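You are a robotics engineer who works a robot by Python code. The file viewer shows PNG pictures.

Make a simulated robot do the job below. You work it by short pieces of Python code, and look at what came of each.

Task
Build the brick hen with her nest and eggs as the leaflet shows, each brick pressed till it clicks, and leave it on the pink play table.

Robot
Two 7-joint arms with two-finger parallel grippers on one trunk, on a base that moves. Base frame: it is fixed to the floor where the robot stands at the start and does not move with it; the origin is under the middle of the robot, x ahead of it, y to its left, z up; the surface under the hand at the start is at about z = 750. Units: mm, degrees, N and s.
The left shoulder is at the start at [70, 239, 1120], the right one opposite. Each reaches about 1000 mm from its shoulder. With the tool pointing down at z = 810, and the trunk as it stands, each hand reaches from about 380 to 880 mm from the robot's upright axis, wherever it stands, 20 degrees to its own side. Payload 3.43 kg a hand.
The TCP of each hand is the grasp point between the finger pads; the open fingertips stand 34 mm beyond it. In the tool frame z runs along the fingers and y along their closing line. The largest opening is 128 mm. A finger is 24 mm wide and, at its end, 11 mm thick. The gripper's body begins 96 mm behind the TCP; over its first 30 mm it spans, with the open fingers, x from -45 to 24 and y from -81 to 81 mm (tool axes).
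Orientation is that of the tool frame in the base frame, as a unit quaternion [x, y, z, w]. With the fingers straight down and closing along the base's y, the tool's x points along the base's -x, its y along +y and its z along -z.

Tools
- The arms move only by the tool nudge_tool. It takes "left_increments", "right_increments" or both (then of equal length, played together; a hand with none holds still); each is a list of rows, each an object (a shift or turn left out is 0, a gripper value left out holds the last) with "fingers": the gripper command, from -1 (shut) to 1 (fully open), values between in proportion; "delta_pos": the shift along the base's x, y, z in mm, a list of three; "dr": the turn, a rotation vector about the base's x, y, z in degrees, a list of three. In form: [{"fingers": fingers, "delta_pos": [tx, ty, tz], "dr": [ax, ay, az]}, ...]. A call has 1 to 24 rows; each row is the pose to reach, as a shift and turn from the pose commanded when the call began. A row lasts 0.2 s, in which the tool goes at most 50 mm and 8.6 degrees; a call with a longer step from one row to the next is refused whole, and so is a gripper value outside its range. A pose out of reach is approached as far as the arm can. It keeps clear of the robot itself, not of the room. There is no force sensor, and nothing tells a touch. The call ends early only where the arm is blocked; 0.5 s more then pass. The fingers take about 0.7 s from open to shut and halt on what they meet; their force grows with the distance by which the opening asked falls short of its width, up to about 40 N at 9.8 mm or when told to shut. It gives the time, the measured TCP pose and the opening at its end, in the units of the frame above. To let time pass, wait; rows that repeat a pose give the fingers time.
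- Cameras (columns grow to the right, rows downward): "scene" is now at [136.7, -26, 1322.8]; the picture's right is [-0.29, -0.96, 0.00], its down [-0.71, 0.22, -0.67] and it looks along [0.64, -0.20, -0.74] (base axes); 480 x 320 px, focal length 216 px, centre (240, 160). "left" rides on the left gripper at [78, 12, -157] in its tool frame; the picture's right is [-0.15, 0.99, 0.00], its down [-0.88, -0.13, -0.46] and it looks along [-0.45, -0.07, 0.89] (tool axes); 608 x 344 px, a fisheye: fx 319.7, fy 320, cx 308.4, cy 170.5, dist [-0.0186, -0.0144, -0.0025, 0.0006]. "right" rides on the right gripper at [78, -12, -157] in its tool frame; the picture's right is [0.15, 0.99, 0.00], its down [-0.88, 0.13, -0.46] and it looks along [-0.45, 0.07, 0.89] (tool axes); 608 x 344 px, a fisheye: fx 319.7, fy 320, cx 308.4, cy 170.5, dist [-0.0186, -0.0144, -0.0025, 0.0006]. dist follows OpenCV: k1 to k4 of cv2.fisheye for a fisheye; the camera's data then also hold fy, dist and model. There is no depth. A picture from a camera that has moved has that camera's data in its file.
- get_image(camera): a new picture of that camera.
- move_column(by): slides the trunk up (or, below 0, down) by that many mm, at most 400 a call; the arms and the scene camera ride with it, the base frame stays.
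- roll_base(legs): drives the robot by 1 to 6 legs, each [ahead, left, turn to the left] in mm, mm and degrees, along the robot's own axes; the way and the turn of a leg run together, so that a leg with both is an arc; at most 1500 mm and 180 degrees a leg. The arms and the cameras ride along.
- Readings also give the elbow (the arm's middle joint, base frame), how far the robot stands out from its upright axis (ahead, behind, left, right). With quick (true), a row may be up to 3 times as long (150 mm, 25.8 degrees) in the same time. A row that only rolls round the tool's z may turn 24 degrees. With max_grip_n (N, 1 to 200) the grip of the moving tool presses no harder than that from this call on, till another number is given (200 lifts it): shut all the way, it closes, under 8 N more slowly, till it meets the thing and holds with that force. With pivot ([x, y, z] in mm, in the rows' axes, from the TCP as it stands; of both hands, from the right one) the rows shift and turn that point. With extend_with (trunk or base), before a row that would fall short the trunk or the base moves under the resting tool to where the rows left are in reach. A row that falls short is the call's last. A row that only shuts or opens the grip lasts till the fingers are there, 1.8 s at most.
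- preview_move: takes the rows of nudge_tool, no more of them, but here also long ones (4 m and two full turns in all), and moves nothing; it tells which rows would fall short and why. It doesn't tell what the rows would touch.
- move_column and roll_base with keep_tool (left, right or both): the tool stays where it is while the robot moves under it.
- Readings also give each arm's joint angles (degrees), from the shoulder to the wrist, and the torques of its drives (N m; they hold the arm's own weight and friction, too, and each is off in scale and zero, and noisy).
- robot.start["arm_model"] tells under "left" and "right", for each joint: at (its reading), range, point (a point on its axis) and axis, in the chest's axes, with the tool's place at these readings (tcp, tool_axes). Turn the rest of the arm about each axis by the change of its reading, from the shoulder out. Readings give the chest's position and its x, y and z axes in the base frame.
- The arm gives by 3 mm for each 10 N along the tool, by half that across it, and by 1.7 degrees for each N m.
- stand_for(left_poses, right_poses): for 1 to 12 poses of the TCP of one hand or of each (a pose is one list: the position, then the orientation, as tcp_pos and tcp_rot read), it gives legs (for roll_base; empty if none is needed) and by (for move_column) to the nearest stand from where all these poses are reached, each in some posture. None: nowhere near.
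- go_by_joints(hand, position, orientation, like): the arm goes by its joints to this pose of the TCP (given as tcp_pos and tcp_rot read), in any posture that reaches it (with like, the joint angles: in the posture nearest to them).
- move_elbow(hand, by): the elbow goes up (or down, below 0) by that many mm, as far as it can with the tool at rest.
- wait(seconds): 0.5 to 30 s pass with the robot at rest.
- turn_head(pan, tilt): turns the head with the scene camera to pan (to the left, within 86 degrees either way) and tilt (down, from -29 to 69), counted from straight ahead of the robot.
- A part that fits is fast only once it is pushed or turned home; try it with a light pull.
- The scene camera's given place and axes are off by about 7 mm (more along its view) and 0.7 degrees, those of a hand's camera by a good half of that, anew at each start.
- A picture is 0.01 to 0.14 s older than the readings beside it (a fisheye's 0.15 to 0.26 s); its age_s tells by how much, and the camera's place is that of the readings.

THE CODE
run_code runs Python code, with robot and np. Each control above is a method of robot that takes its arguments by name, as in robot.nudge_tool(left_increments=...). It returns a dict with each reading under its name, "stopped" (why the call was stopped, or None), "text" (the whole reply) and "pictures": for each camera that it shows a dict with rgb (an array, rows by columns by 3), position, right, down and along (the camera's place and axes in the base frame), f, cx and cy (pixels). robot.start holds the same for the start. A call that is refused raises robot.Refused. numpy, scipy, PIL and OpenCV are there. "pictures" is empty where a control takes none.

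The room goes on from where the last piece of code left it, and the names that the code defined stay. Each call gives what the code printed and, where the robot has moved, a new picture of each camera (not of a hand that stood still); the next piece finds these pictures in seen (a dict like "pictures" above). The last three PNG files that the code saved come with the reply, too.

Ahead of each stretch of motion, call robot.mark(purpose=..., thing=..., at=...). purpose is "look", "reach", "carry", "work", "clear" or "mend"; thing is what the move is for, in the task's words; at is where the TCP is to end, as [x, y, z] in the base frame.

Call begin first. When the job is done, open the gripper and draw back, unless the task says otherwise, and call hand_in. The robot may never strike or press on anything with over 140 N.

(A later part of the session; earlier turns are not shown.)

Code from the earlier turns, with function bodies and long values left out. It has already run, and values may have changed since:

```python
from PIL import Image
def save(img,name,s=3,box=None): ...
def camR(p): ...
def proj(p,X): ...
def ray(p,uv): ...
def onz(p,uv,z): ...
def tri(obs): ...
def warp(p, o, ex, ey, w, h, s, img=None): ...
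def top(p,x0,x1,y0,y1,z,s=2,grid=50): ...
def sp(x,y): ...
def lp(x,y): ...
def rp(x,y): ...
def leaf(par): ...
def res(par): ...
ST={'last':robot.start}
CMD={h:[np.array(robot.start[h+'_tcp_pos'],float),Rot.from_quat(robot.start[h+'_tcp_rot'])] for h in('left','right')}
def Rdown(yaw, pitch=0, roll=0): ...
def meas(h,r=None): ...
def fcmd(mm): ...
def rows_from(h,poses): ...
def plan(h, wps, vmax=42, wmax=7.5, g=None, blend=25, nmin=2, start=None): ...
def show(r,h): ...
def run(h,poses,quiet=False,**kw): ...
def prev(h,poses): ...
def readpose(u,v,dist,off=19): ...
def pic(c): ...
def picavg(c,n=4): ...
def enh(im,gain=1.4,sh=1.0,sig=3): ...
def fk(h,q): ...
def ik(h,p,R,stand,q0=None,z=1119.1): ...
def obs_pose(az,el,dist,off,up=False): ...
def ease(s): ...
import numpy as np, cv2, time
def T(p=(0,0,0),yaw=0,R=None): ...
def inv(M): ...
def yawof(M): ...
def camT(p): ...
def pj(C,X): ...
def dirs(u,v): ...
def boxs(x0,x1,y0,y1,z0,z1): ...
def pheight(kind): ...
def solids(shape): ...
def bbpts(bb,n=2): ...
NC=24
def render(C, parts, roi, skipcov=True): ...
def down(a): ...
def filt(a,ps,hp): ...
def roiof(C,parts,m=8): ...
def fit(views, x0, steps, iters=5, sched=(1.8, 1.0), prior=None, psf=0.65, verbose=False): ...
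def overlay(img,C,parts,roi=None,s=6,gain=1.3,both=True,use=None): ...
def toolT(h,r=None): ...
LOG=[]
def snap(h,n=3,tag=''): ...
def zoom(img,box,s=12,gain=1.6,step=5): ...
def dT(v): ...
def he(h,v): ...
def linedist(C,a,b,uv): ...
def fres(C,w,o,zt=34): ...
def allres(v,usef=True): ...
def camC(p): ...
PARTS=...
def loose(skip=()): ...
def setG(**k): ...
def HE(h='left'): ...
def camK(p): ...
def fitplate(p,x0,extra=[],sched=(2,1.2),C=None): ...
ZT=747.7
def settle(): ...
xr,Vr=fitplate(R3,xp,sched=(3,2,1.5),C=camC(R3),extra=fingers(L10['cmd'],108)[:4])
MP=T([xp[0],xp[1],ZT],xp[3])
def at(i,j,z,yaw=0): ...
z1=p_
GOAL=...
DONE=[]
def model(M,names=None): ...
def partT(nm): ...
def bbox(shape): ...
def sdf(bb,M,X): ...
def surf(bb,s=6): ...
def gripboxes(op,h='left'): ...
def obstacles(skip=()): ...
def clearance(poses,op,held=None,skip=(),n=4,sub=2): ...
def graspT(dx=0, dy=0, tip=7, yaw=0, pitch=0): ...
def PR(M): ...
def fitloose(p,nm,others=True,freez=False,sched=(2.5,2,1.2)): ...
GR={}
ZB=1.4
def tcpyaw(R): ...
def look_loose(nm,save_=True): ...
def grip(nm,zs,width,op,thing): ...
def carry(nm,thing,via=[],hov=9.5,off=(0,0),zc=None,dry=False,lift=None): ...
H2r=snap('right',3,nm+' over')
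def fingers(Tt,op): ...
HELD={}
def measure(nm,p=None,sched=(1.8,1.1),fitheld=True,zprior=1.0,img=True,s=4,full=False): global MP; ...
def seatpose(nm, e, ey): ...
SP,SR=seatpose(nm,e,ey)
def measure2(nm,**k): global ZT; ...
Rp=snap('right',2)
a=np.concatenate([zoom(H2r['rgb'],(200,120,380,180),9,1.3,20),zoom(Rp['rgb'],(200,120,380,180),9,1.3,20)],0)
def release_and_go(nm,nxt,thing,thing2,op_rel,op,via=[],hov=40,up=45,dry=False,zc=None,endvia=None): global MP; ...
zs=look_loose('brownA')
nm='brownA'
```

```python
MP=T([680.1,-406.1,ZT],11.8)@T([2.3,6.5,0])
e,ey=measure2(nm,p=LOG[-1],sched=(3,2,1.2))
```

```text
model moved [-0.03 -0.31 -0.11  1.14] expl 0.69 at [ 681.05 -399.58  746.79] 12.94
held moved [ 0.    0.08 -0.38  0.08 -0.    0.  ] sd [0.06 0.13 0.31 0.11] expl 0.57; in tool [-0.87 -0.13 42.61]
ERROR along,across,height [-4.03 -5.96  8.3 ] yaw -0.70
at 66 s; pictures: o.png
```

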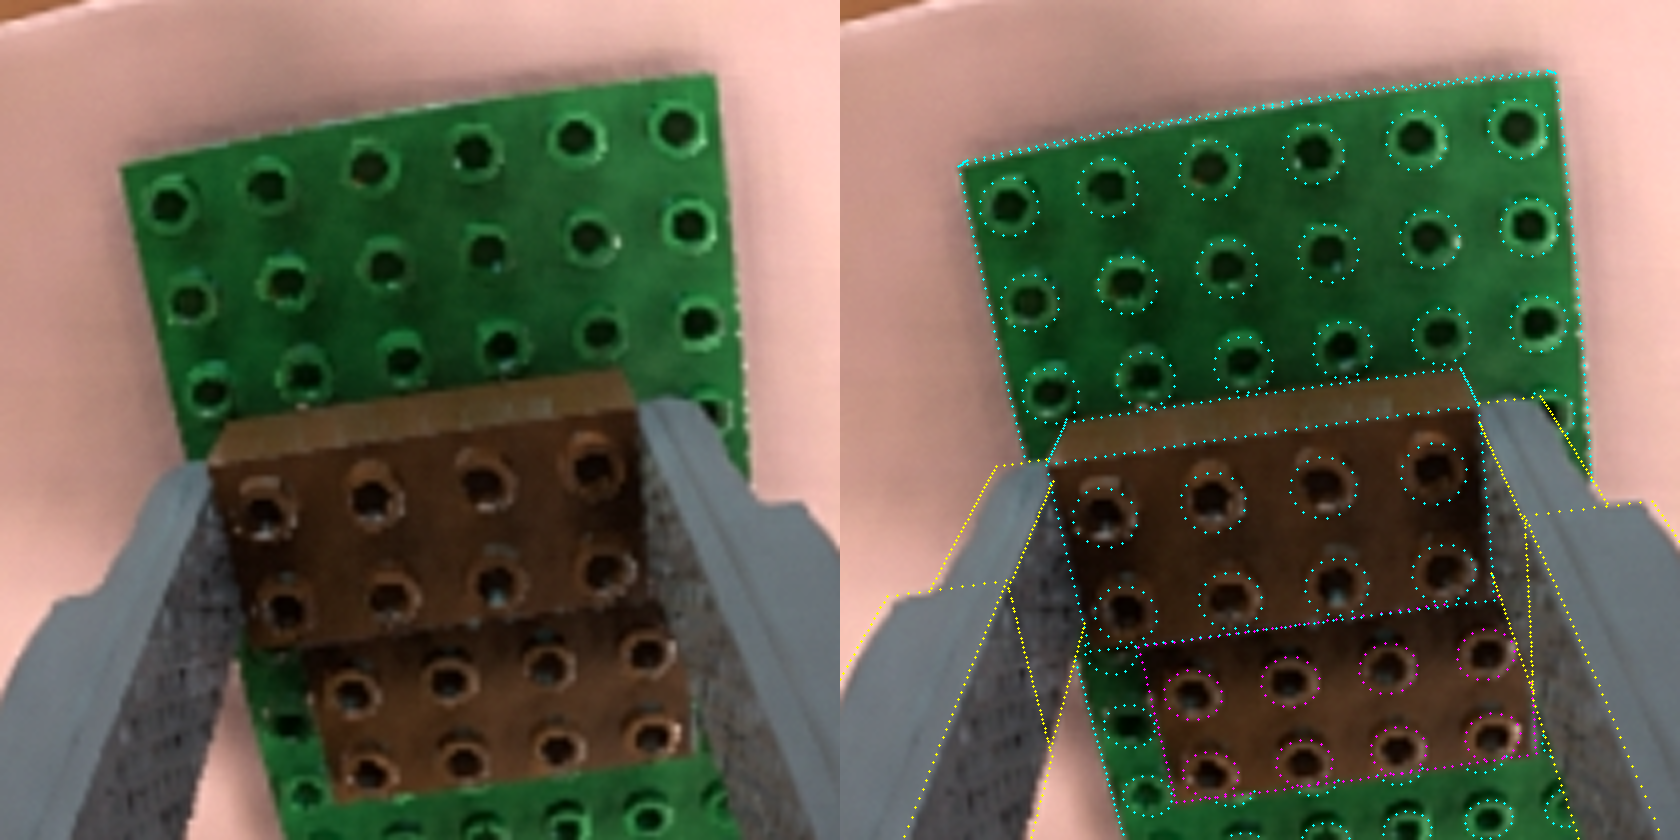

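```python
def align(nm,e,ey,thing,h=7.0,bias=(0.15,0)):
    global SP,SR
    SP,SR=seatpose(nm,e-np.array([bias[0],bias[1],0]),ey)
    robot.mark(purpose='carry',thing=thing,at=[float(v) for v in SP])
    p0=CMD['left'][0];p1=SP+[0,0,h];n=2 if np.linalg.norm(p1-p0)<4 else 3
    run('left',[(p0+(p1-p0)*(k+1)/n,SR,None) for k in range(n)],quiet=True);settle();show(ST['last'],'left')
    return measure2(nm,zprior=.4,sched=(1.3,))
e,ey=align(nm,e,ey,'brown 2x4 brick')
```

```text
left t 67.6 pos [ 663.3 -402.5  804.9] err [-1.43  0.69  2.1 ] rot err [-0.13  0.1   0.14] open 62.2 stopped None
model moved [ 0.53 -0.56  0.58 -0.15] expl 0.68 at [ 681.7  -400.    746.38] 12.79
held moved [ 0.02  0.   -0.11  0.02 -0.    0.  ] sd [0.06 0.1  0.24 0.1 ] expl 0.59; in tool [-0.87 -0.15 42.72]
ERROR along,across,height [-0.38  0.5   7.3 ] yaw 0.17
at 68 s; pictures: scene, left, o.png
```

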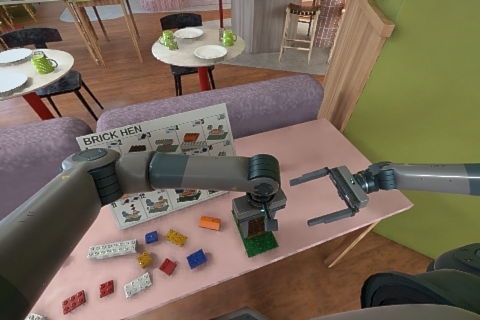

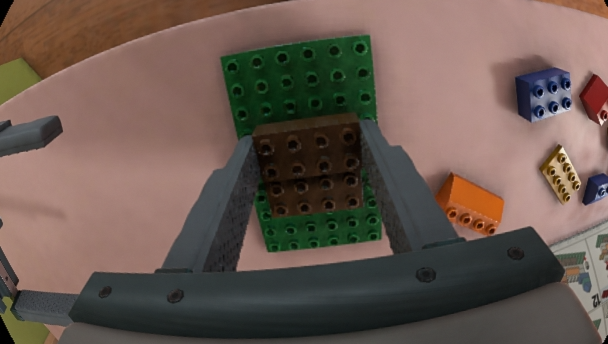

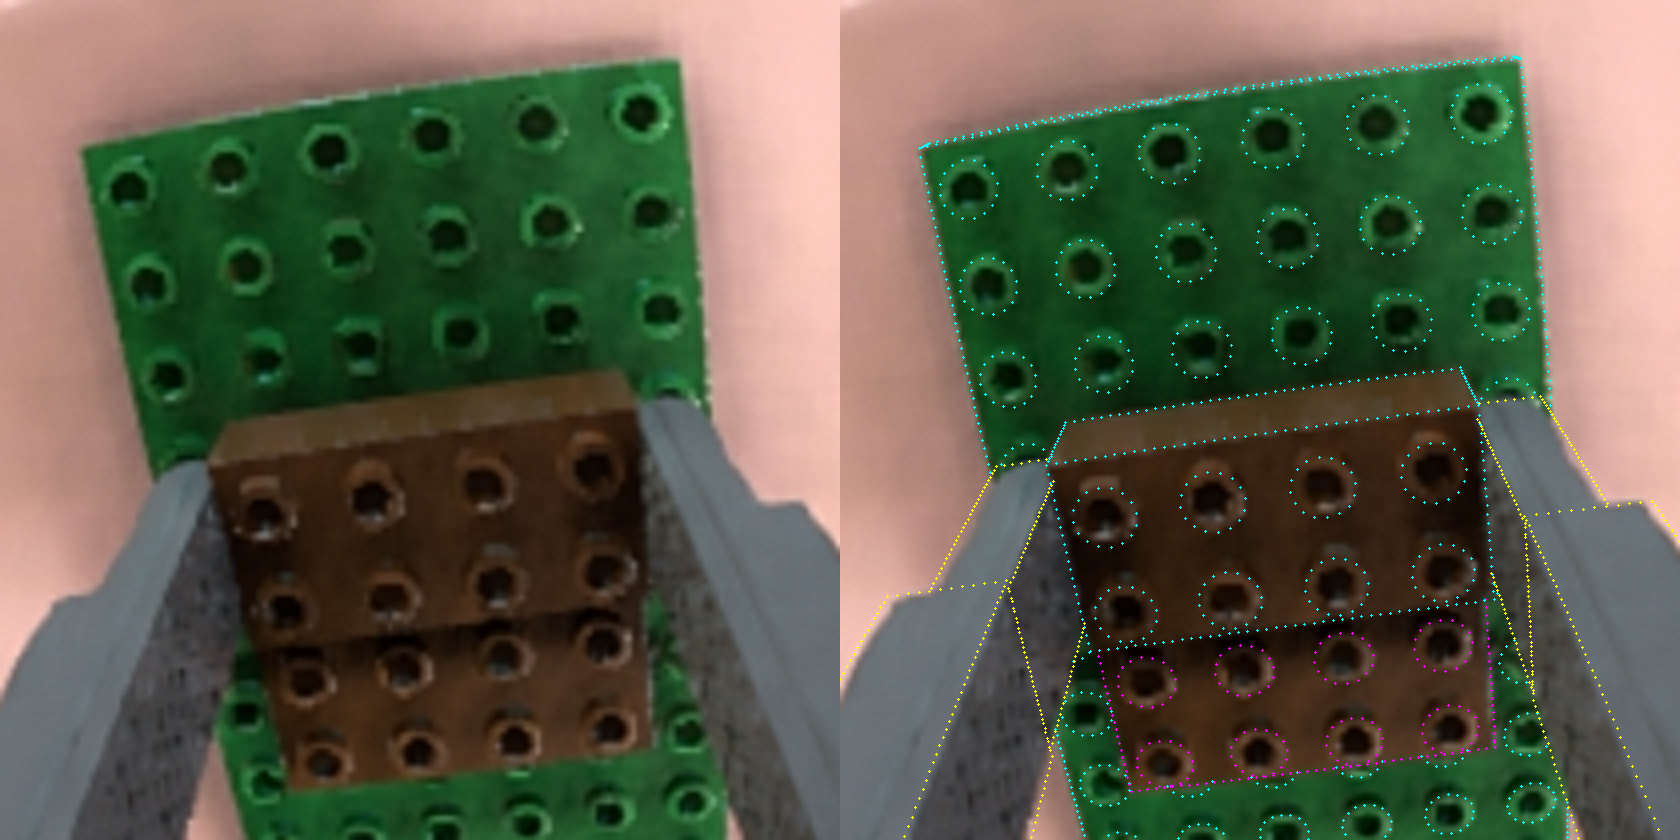

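```python
def press(nm,e,ey,thing,depth=9,bias=(0.15,0),pull=3.5,gain=1.0):
    global SP,SR
    ee=e-np.array([bias[0],bias[1],0]);ee[:2]*=gain
    SP,SR=seatpose(nm,ee,ey)
    robot.mark(purpose='work',thing=thing,at=[float(v) for v in SP])
    ds=[d for d in(8.5,5.8) if d<e[2]-0.3]+[4,2,0]+list(np.linspace(0,-depth,int(np.ceil(depth/3))+1)[1:])
    run('left',[(SP+[0,0,d],SR,None) for d in ds],quiet=True);settle();show(ST['last'],'left')
    e1,ey1=measure2(nm,zprior=.5,sched=(1.5,))
    if pull and abs(e1[2])<1.0: pulltest(nm,pull)
    return e1,ey1
def pulltest(nm,pull=3.5):
    z0=ST['last']['left_tcp_pos'][2]
    run('left',[(SP+[0,0,d],SR,None) for d in(-3,1,pull)],quiet=True);settle();print('PULL: hand rose',round(ST['last']['left_tcp_pos'][2]-z0,1))
    return measure2(nm,fitheld=False,img=False,sched=(1.5,))
e1=press(nm,e,ey,'brown 2x4 brick',gain=0.7)
```

```text
left t 69.7 pos [ 664.2 -404.2  797.8] err [-0.97 -0.76 11.3 ] rot err [-0.22 -0.14  0.31] open 62.2 stopped None
model moved [-0.31  0.24  0.87 -0.01] expl 0.71 at [ 681.34 -399.84  737.47] 12.77
held moved [-0.01 -0.04 -0.09 -0.01 -0.    0.  ] sd [0.05 0.08 0.19 0.1 ] expl 0.56; in tool [-0.83 -0.13 42.81]
ERROR along,across,height [ 0.26 -0.08 -0.19] yaw 0.01
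PULL: hand rose 0.1
model moved [ 0.02 -0.02  0.94 -0.02] expl 0.67 at [ 681.36 -399.85  749.93] 12.75

ERROR along,across,height [ 0.25 -0.08 -0.15] yaw 0.03
at 71 s; pictures: scene, left, o.png
```

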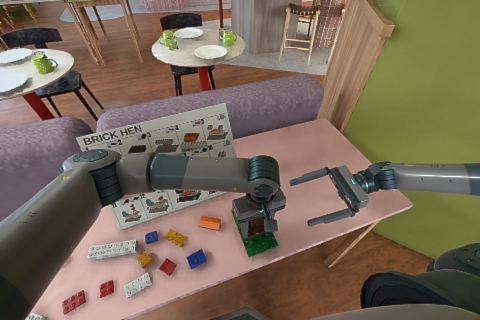

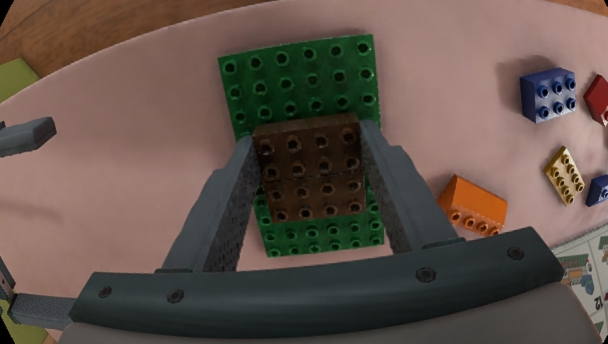

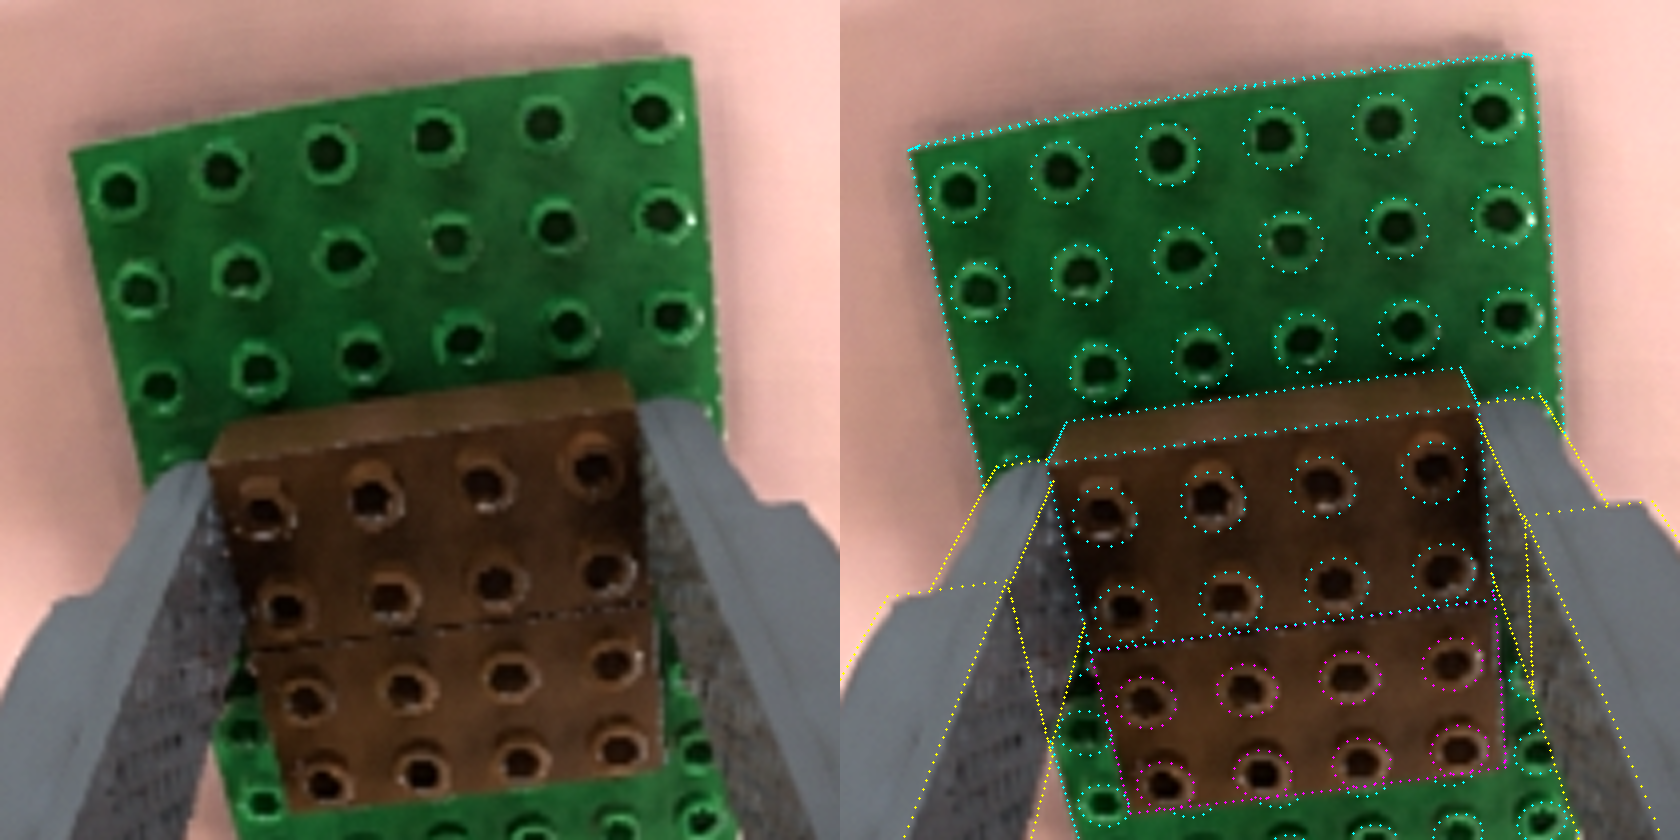

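```python
def edge_rows(p,cols=((222,240),(335,352))):
    # row of the plate's near lower edge in the right camera, at its two ends
    C=camC(p);out=[]
    for i0,i1 in((-74,-50),(50,74)):
        X=(np.c_[np.linspace(i0,i1,12),np.full(12,-48),np.zeros(12),np.ones(12)]@T([MP[0,3],MP[1,3],ZT],yawof(MP)).T)[:,:3];uv=pj(C,X)
        dv=np.arange(-14,6,.25);im=p['rgb'][...,0].astype(np.float32)
        pr=cv2.remap(im,np.repeat(uv[:,:1],len(dv),1).astype(np.float32),(uv[:,1:]+dv).astype(np.float32),cv2.INTER_LINEAR).mean(0)
        g=np.gradient(pr);k=np.argmax(g);s=slice(max(k-5,0),k+6);out.append((g[s]*dv[s]).sum()/g[s].sum()+uv[:,1].mean())
    return np.array(out)
Rp=snap('right',2);print('edge rows pulled',edge_rows(Rp))
GR['w28']=graspT(tip=9)
print(tcpyaw(PR(partT('w28')@GR['w28'])[1]),tcpyaw(PR(MP@GOAL['w28']@GR['w28'])[1]))
release_and_go('brownA','w28','brown 2x4 brick','white 2x8 brick',76,48,via=[((650,-150,860),Rdown(65))])
Rq=snap('right',2);print('edge rows at rest',edge_rows(Rq))
zs=look_loose('w28')
```

```text
edge rows pulled [153.46 152.25]
93.0714734388784 12.751045149336875
15 rows; clear [('leaflet', (26.0, 12)), ('w28', (33.6, 12)), ('MbrownB', (43.9, 0)), ('MbrownA', (43.9, 0))] at grip [('leaflet', (19.7, 0)), ('stand', (22.9, 0)), ('red22', (44.7, 0)), ('spare', (57.7, 0))]
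left t 75.9 pos [666.   17.2 833.4] err [2.2  1.24 2.7 ] rot err [ 0.   -0.16  0.25] open 48.2 stopped None
left t 76.4 pos [666.4  17.1 833.5] err [2.6  1.14 2.8 ] rot err [ 0.08 -0.08  0.17] open 48.2 stopped None
edge rows at rest [155.21 153.74]
w28 fit [663.16  17.9  748.67  93.35] shift [-0.64  1.94  0.97  0.28] [0.11 0.24 0.58 0.18] 0.17
table here in command frame 747.8 (reading says 746.3 ) pose [663.18  18.19  93.35]
at 76 s; pictures: scene, left, o.png
```

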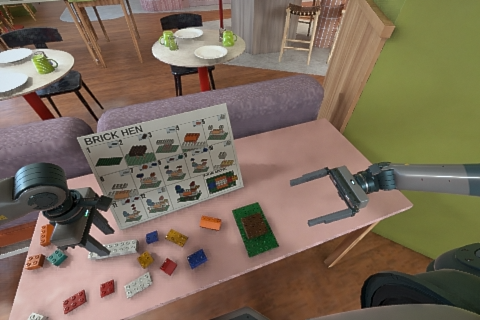

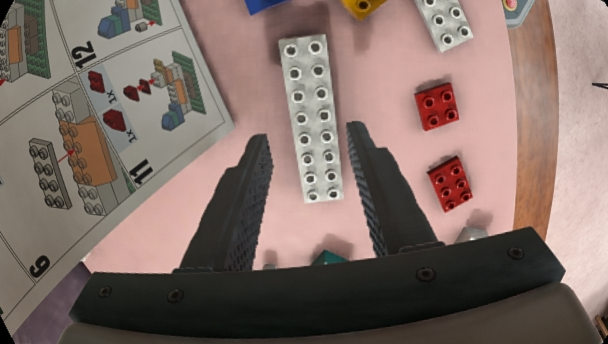

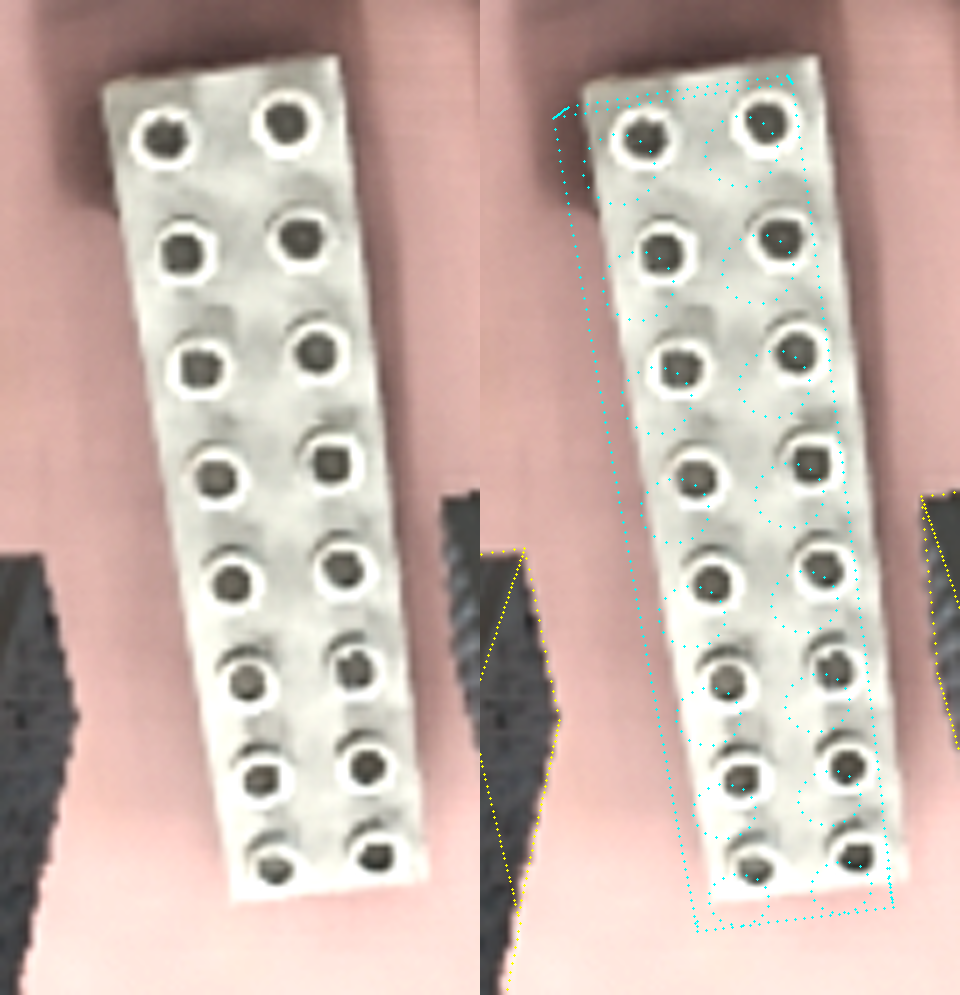

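```python
def coarse(img,C,parts,use,ms=14):
    u0,v0,u1,v1=roi=roiof(C,[parts[k] for k in use],8)
    ids,dep=render(C,parts,roi);pid=(ids-1)//NC
    W=cv2.dilate((down(np.isin(pid,list(use)))>0).astype(np.uint8),np.ones((3,3),np.uint8),iterations=3)>0
    oth=[k for k in range(len(parts)) if k not in use]
    if oth: W&=~(cv2.dilate((down(np.isin(pid,oth))>0).astype(np.uint8),np.ones((3,3),np.uint8),iterations=3)>0)
    cnt=np.bincount(ids.ravel());cl=[c for c in range(len(cnt)) if cnt[c]>0]
    A=np.stack([filt(down(ids==c),1.2,4)[W] for c in cl],1);U,s,_=np.linalg.svd(A,full_matrices=False);U=U[:,s>0.02*s[0]]
    I=filt(img.astype(np.float32),1.0,4);I=cv2.copyMakeBorder(I,ms,ms,ms,ms,cv2.BORDER_CONSTANT,value=0)[v0:v1+2*ms,u0:u1+2*ms]
    E=0
    for k in range(U.shape[1]):
        t=np.zeros(W.shape,np.float32);t[W]=U[:,k]
        for c in range(3): E=E+cv2.matchTemplate(np.ascontiguousarray(I[...,c]),t,cv2.TM_CCORR)**2
    tot=cv2.matchTemplate((I**2).sum(2),W.astype(np.float32),cv2.TM_CCORR)
    S=E/np.sqrt(tot+1);b,a=np.unravel_index(np.argmax(S),S.shape);du=np.array([a-ms,b-ms],float)
    X=parts[use[0]][1][:3,3]+[0,0,pheight(parts[use[0]][0][0])]
    J=np.stack([(pj(C,X+d)-pj(C,X))[0] for d in([1,0,0],[0,1,0])],1)
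    return np.linalg.solve(J,du),float(E[b,a]/tot[b,a])
def fitloose(p,nm,others=True,freez=False,sched=(1.5,1.0),zs=None):
    P_=PARTS[nm];C=camK(p);z=ZT-(p['T'][2,3]-p['cmd'][2,3]-ZB);fg=fingers(p['cmd'],p['op']+1)
    d,sc=coarse(p['rgb'],C,[(P_[0],T([P_[1],P_[2],z],P_[3]))]+fg,[0])
    V=dict(img=p['rgb'],scene=lambda x:(C,[(P_[0],T(x[:3],x[3]))]+fg),use=[0],fm=3)
    x,sd,info=fit([V],[P_[1]+d[0],P_[2]+d[1],z,P_[3]],[.3,.3,.6,.7],iters=5,sched=sched,prior=[10,10,3 if freez else .01,10 if P_[0][0]!='egg' else .01])
    print(nm,'coarse',d,round(sc,2),'fit',x,'shift',x-[P_[1],P_[2],ZT,P_[3]],sd,round(info[0]['expl'],2)); return x,V
def look_loose(nm,p=None):
    p=p or snap('left',2,nm+' hover')
    dz=p['T'][2,3]-p['cmd'][2,3]-ZB
    x,V=fitloose(p,nm,freez=True)
    zs=0.5*(ZT-dz)+0.5*(x[2]+0.3) if PARTS[nm][0][0]!='egg' else ZT-dz
    C=camK(p);Xc=np.array([x[0],x[1],x[2]+15]);d=Xc-C[:3,3];Xc=Xc+d*(zs-x[2])/d[2]
    PARTS[nm][1:4]=[Xc[0],Xc[1],x[3]];print('table here in command frame',round(zs,1),'(reading says',round(ZT-dz,1),') pose',np.array(PARTS[nm][1:4]))
    Image.fromarray(overlay(p['rgb'],*V['scene'](x),s=5,use=[0],gain=1.1)).save('o.png')
    return zs
zs=look_loose('w28',LOG[-1])
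```

```text
w28 coarse [-3.17 -3.58] 0.74 fit [659.91  14.57 745.63  92.98] shift [-3.27 -3.62 -2.07 -0.37] [0.02 0.05 0.12 0.04] 0.84
table here in command frame 746.1 (reading says 746.3 ) pose [659.9   14.41  92.98]
at 76 s; pictures: o.png
```

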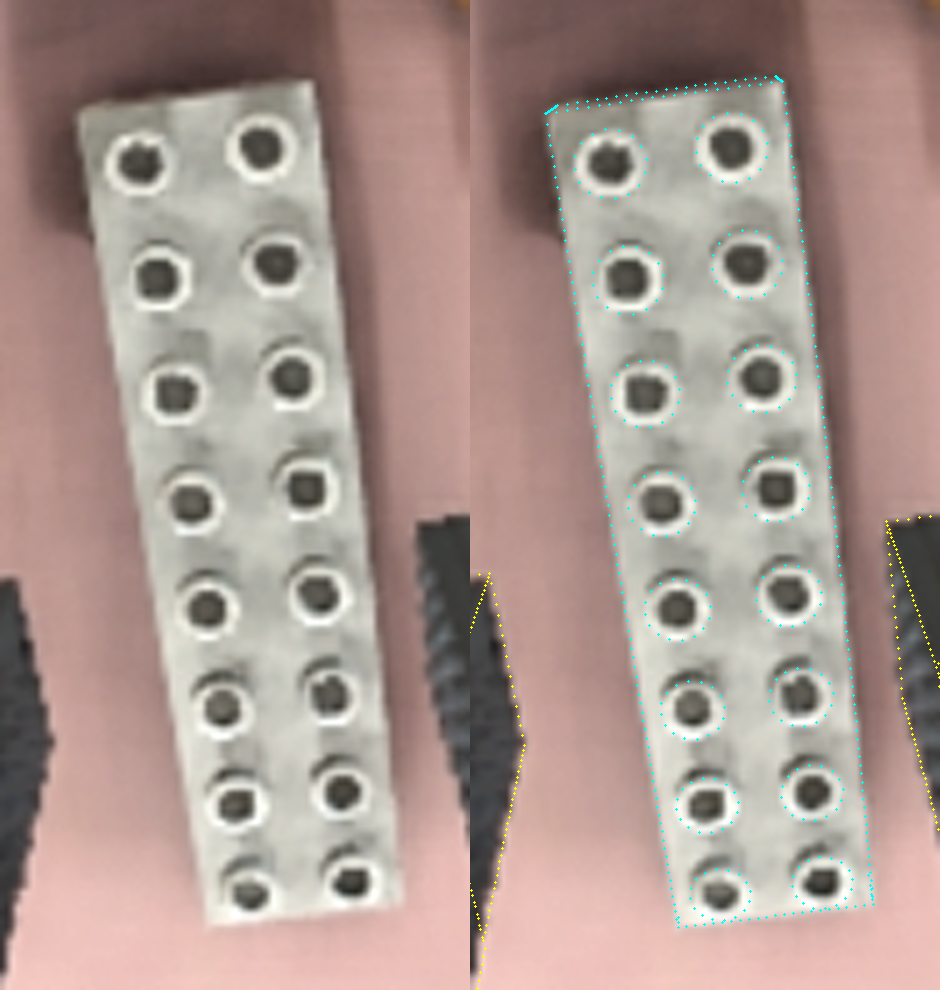

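```python
def measure2(nm,p=None,first=False,**k):
    global ZT,MP
    p=p or snap('left',3,nm+' measure')
    z=ZT; ZT=z-(p['T'][2,3]-p['cmd'][2,3]-0.6)
    try:
        if first:
            MP[2,3]=ZT;n=len(DONE)+1;Mh=p['cmd']@HELD.get(nm,inv(GR[nm]));parts=model(MP)+[(PARTS[nm][0],Mh)]+fingers(p['cmd'],p['op']+1.2)
            d,sc=coarse(p['rgb'],camK(p),parts,list(range(n)),ms=12);MP[:2,3]+=d
            d2,sc2=coarse(p['rgb'],camK(p),parts[n:],[0],ms=5);Mh[:2,3]+=d2;HELD[nm]=inv(p['cmd'])@Mh
            print('coarse model',d,round(sc,2),'held',d2,round(sc2,2))
        return measure(nm,p,**k)
    finally: ZT=z
nm='w28';th='white 2x8 brick'
grip(nm,zs,32,46,th)
carry(nm,th,via=[((640,-150,862),Rdown(58))],hov=9)
e,ey=measure2(nm,first=True)
```

```text
left t 78.3 pos [660.2  16.8 789.5] err [0.3  2.39 0.38] rot err [0.24 0.25 0.26] open 30.3 stopped None
16 rows; clear [('MbrownB', (14.5, 12)), ('MbrownA', (14.5, 12)), ('spare', (30.6, 0)), ('bslope', (31.4, 0))]
left t 82.1 pos [ 682.2 -399.   824.1] err [ 0.84  0.85 -1.2 ] rot err [-0.13  0.1   0.11] open 30.3 stopped None
coarse model [-2.38  0.52] 0.74 held [-0.6  -0.65] 0.63
model moved [ 0.54 -0.24 -1.88  0.14] expl 0.77 at [ 679.56 -399.43  747.52] 12.9
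held moved [-0.11  0.33  1.07  0.67 -0.   -0.  ] sd [0.03 0.03 0.1  0.04] expl 0.74; in tool [ 0.83 -0.17 41.93]
ERROR along,across,height [ 0.82 -0.97 10.25] yaw 0.53
at 83 s; pictures: scene, left, o.png
```

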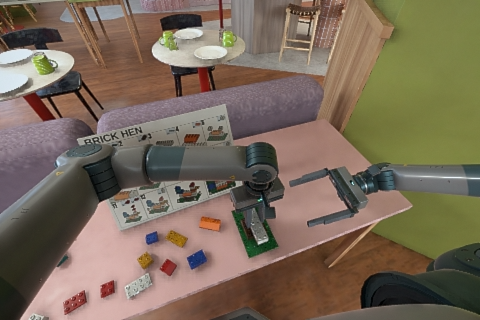

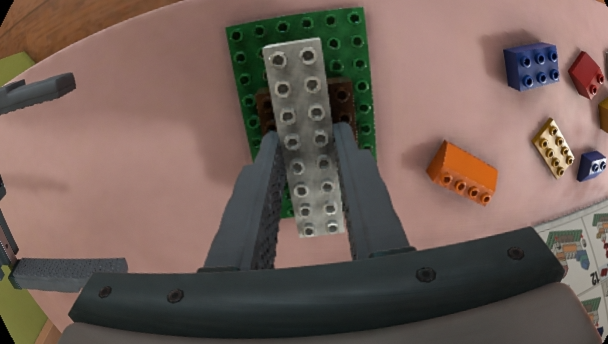

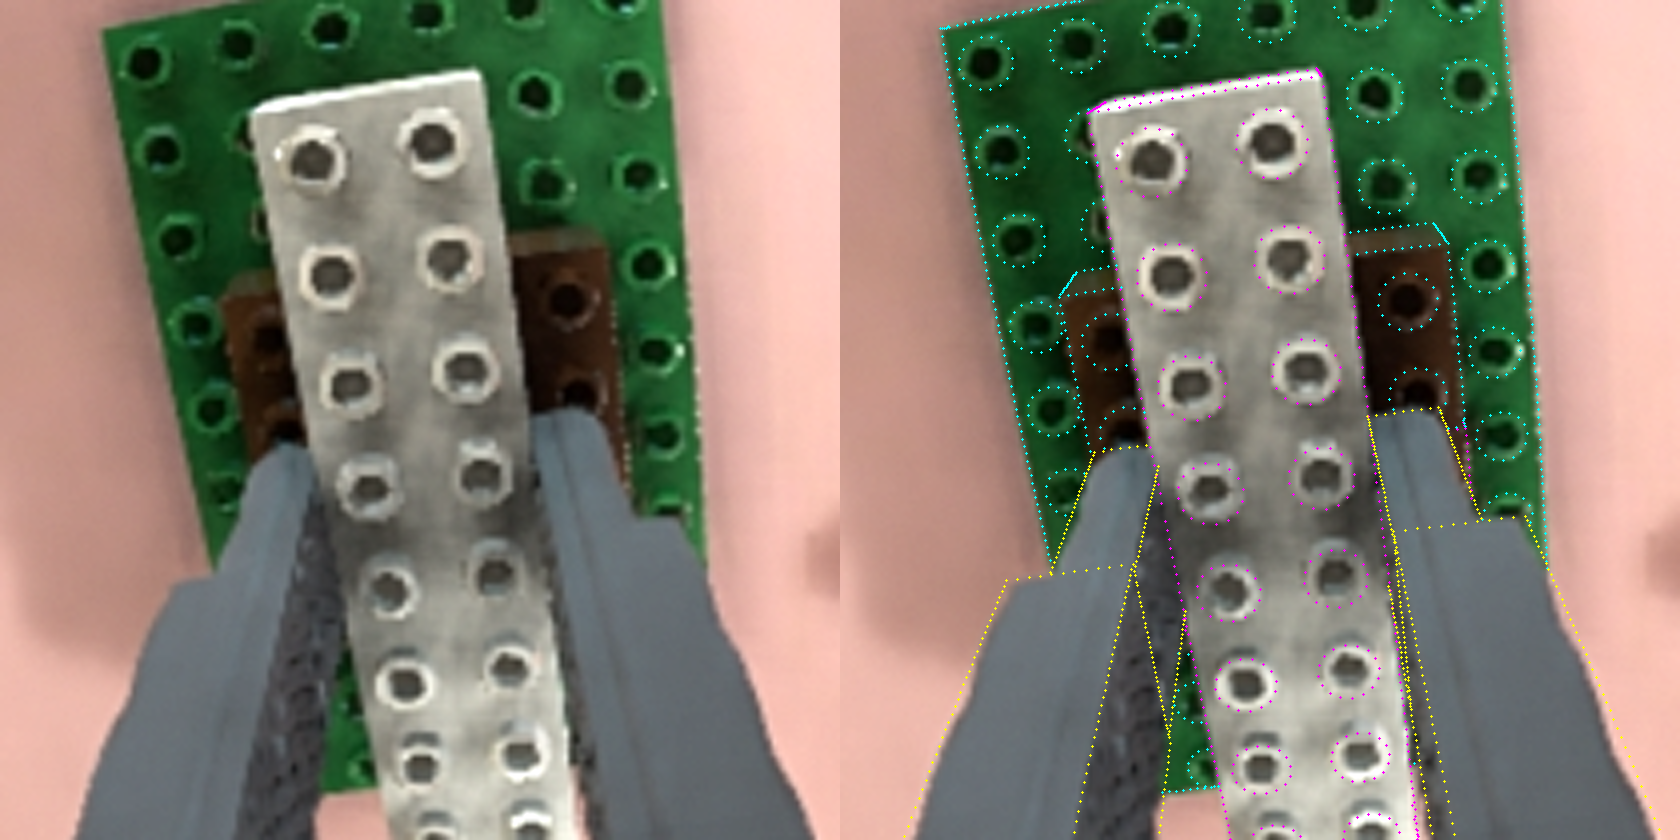

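```python
def pulltest(nm,pull=4.5):
    a=edge_rows(snap('right',2))
    run('left',[(SP+[0,0,d],SR,None) for d in(-3,1.5,pull)],quiet=True);settle()
    b=edge_rows(snap('right',2));print('PULL: plate edge rose by px',a-b)
    return measure2(nm,fitheld=False,img=False,sched=(1.5,))
e1=press(nm,e,ey,th,pull=4.5,gain=0.9)
```

```text
left t 84.9 pos [ 680.9 -398.4  815.8] err [0.32 0.74 9.75] rot err [ 0.01 -0.11  0.29] open 30.3 stopped None
model moved [ 0.22 -0.09 -0.98 -0.12] expl 0.80 at [ 679.8  -399.47  737.56] 12.78
held moved [-0.03  0.01  0.05 -0.01 -0.   -0.  ] sd [0.03 0.03 0.1  0.04] expl 0.72; in tool [ 0.86 -0.16 41.88]
ERROR along,across,height [-0.04  0.01  1.  ] yaw 0.11
at 85 s; pictures: scene, left, o.png
```

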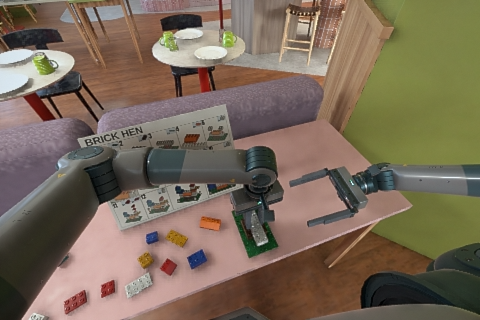

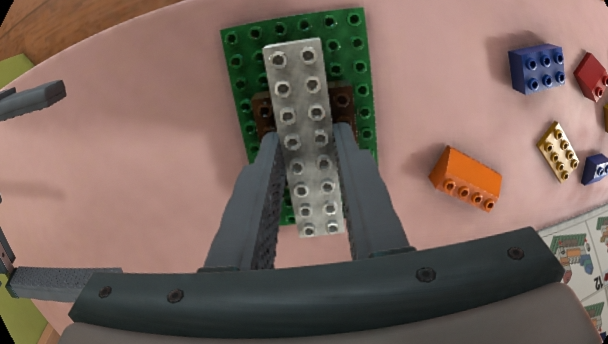

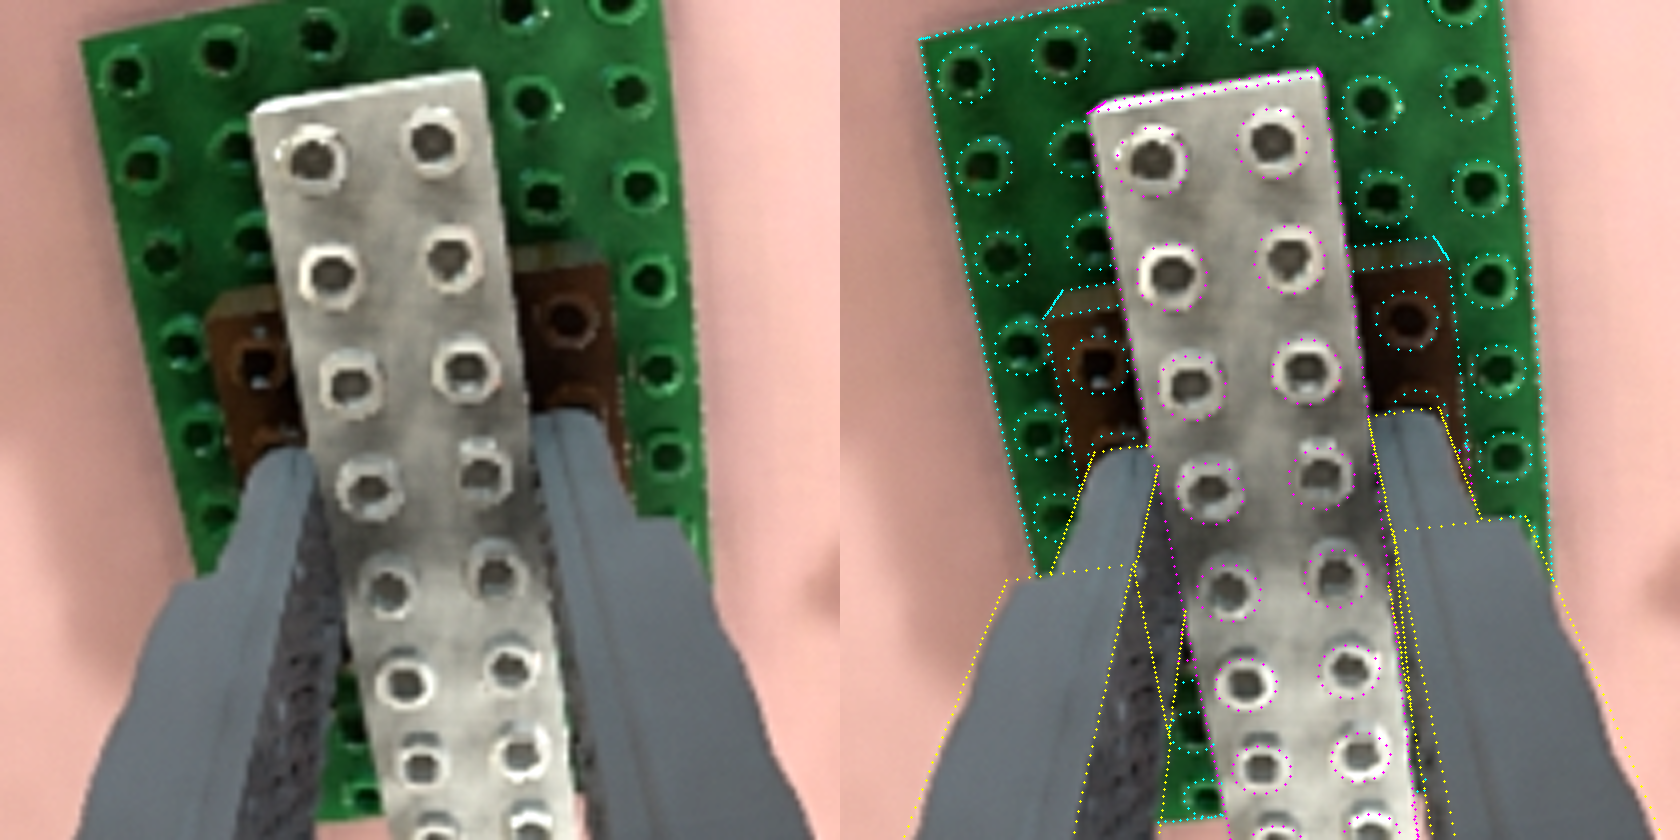

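```python
RC={'M':None}
def side(nm,held=True,p=None,img=True,s=7,init=False,dz0=0.0):
    p=p or snap('right',3,nm+' side'); C=camC(p) if RC['M'] is None else RC['C']
    names=[n for n in DONE if n!=nm]; M0=T([MP[0,3],MP[1,3],ZT],yawof(MP)); sh=PARTS[nm][0]
    Tl=T(CMD['left'][0],R=CMD['left'][1]);Tl[2,3]+=ZT-MP[2,3]
    rel=inv(M0)@Tl; op=ST['last']['left_opening']+1.2
    def scene(M,dz): return model(M,names)+[(sh,M@T([0,0,dz])@GOAL[nm])]+(fingers(M@rel,op)[:4] if held else [])+fingers(C@inv(HE('right'))@T([0,0,0]),131)[:4]
    n=len(names)+1
    if RC['M'] is None:
        M0=T(xr[:3]-np.array([679.9,-406.1,ZT])+M0[:3,3],yawof(M0))
    V=dict(img=p['rgb'],scene=lambda x:(C,scene(M0@dT(x[:6]),dz0+x[6])),use=list(range(n+1)),fm=2)
    x,sd,info=fit([V],np.zeros(7),[.3,.5,.4,.3,.2,.25,.4],iters=5,sched=(2,1.2),prior=[3,2,2,.5,.5,.5,3])
    M=M0@dT(x[:6]);print('side: model',x[:6],'HEIGHT of',nm,'%.2f +- %.2f'%(dz0+x[6],sd[6]),'expl %.2f'%info[0]['expl'])
    if RC['M'] is None or init: RC['M']=1;RC['C']=T([MP[0,3],MP[1,3],ZT],yawof(MP))@inv(M)@C
    if img: Image.fromarray(overlay(p['rgb'],C,scene(M,dz0+x[6]),s=s,both=False,use=list(range(n+1)),gain=1.2)).save('o2.png');Image.fromarray(zoom(p['rgb'],roiof(C,scene(M,0)[:n+1],14),s,1.3,1000)).save('o3.png')
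    return dz0+x[6]
side('w28',dz0=1.0)
```

```text
side: model [ 0.48 -0.58 -0.04 -0.35  0.37  0.48] HEIGHT of w28 0.85 +- 0.17 expl 0.32
at 85 s; pictures: o2.png, o3.png
```

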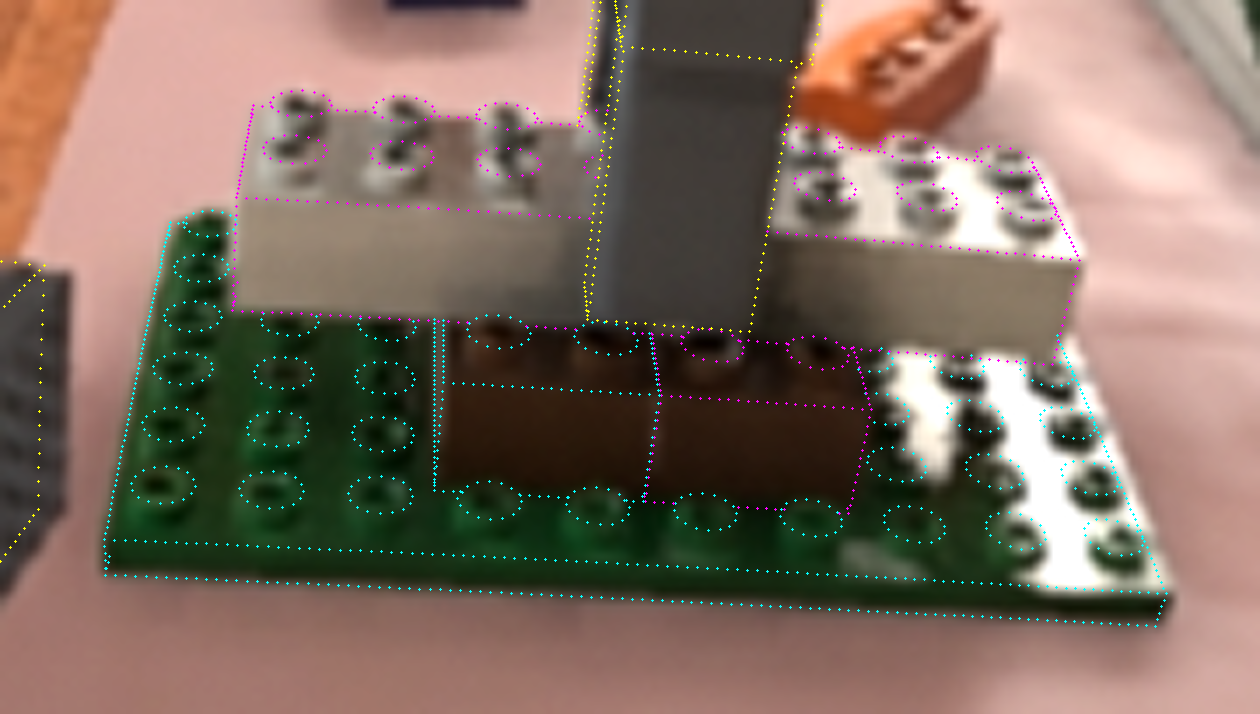

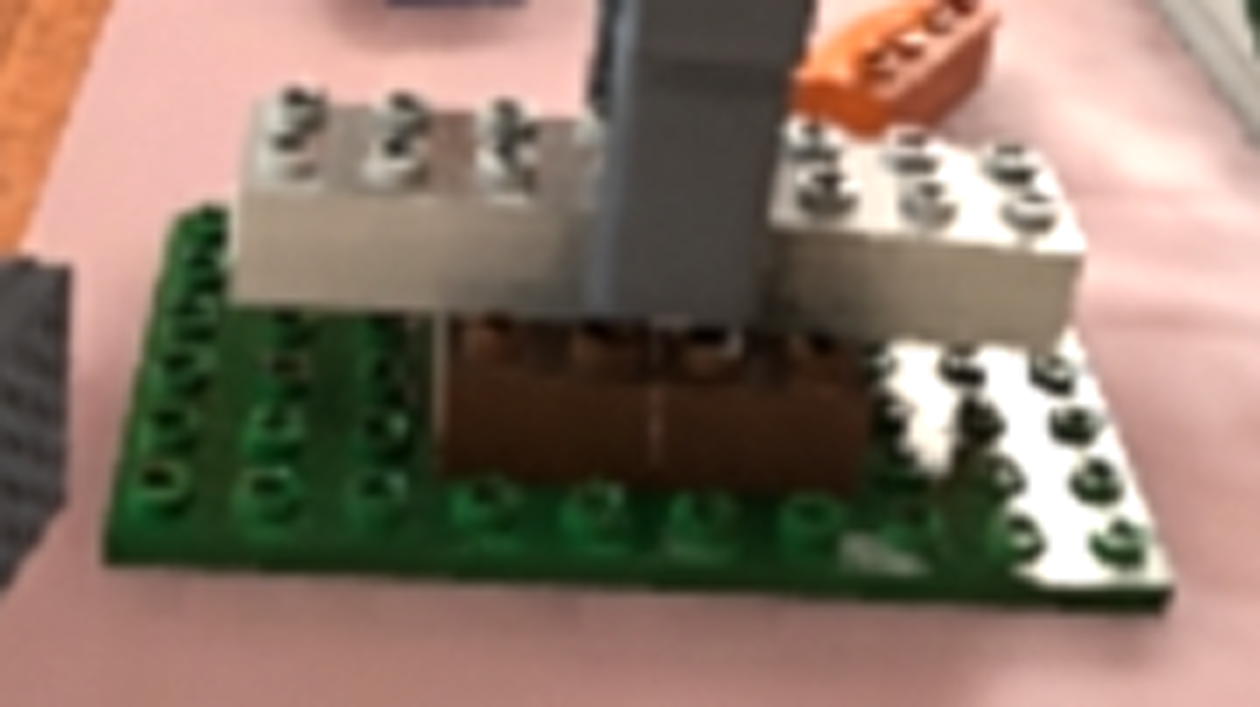

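```python
run('left',[(SP+[0,0,d],SR,None) for d in(-12,-15)],quiet=True);settle();show(ST['last'],'left');print(ST['last']['left_joint torques'])
e1=measure2(nm,zprior=.5,sched=(1.5,),img=False); side(nm,img=False,dz0=.5)
```

```text
left t 86.1 pos [ 680.8 -398.6  815.5] err [ 0.22  0.54 15.45] rot err [-0.09 -0.24  0.29] open 30.3 stopped None
[11.66, -1.22, -2.62, 1.19, -0.51, -0.82, -0.16]
model moved [-0.01  0.04 -0.93  0.03] expl 0.83 at [ 679.78 -399.43  731.91] 12.81
held moved [ 0.   -0.01 -0.   -0.02 -0.   -0.  ] sd [0.03 0.03 0.1  0.04] expl 0.73; in tool [ 0.86 -0.17 41.88]
ERROR along,across,height [-0.02 -0.05  0.65] yaw 0.05
side: model [ 0.23 -0.11 -0.29  0.05 -0.12 -0.19] HEIGHT of w28 0.48 +- 0.17 expl 0.31
at 86 s; pictures: scene
```

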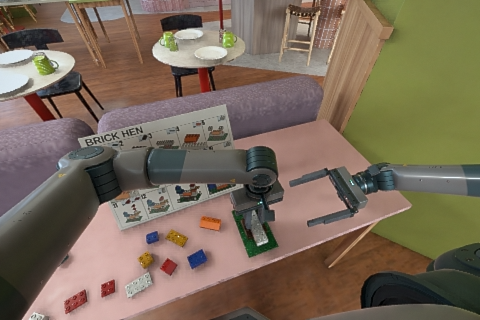

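```python
a=edge_rows(snap('right',2))
run('left',[(SP+[0,0,d],SR,None) for d in(-9,-3,1.5,5)],quiet=True);settle();show(ST['last'],'left')
b=edge_rows(snap('right',2));print('PULL: plate edge rose by px',a-b)
e1=measure2(nm,zprior=.5,sched=(2,1.5,),img=False); side(nm,dz0=e1[0][2])
```

```text
left t 87.9 pos [ 679.  -399.1  821.2] err [-1.58  0.04  1.15] rot err [-0.02  0.23  0.29] open 30.3 stopped None
PULL: plate edge rose by px [ 4.78 11.47]
model moved [-0.   -0.01  4.72 -0.03] expl 0.81 at [ 679.78 -399.45  751.86] 12.79
held moved [ 0.01 -0.02  0.03 -0.01 -0.   -0.  ] sd [0.03 0.03 0.1  0.04] expl 0.73; in tool [ 0.85 -0.19 41.85]
ERROR along,across,height [-0.01 -0.06  0.73] yaw 0.07
side: model [-1.47 -1.49  1.6   0.81  0.54 -0.24] HEIGHT of w28 2.14 +- 0.29 expl 0.16
at 88 s; pictures: scene, left, o2.png, o3.png
```

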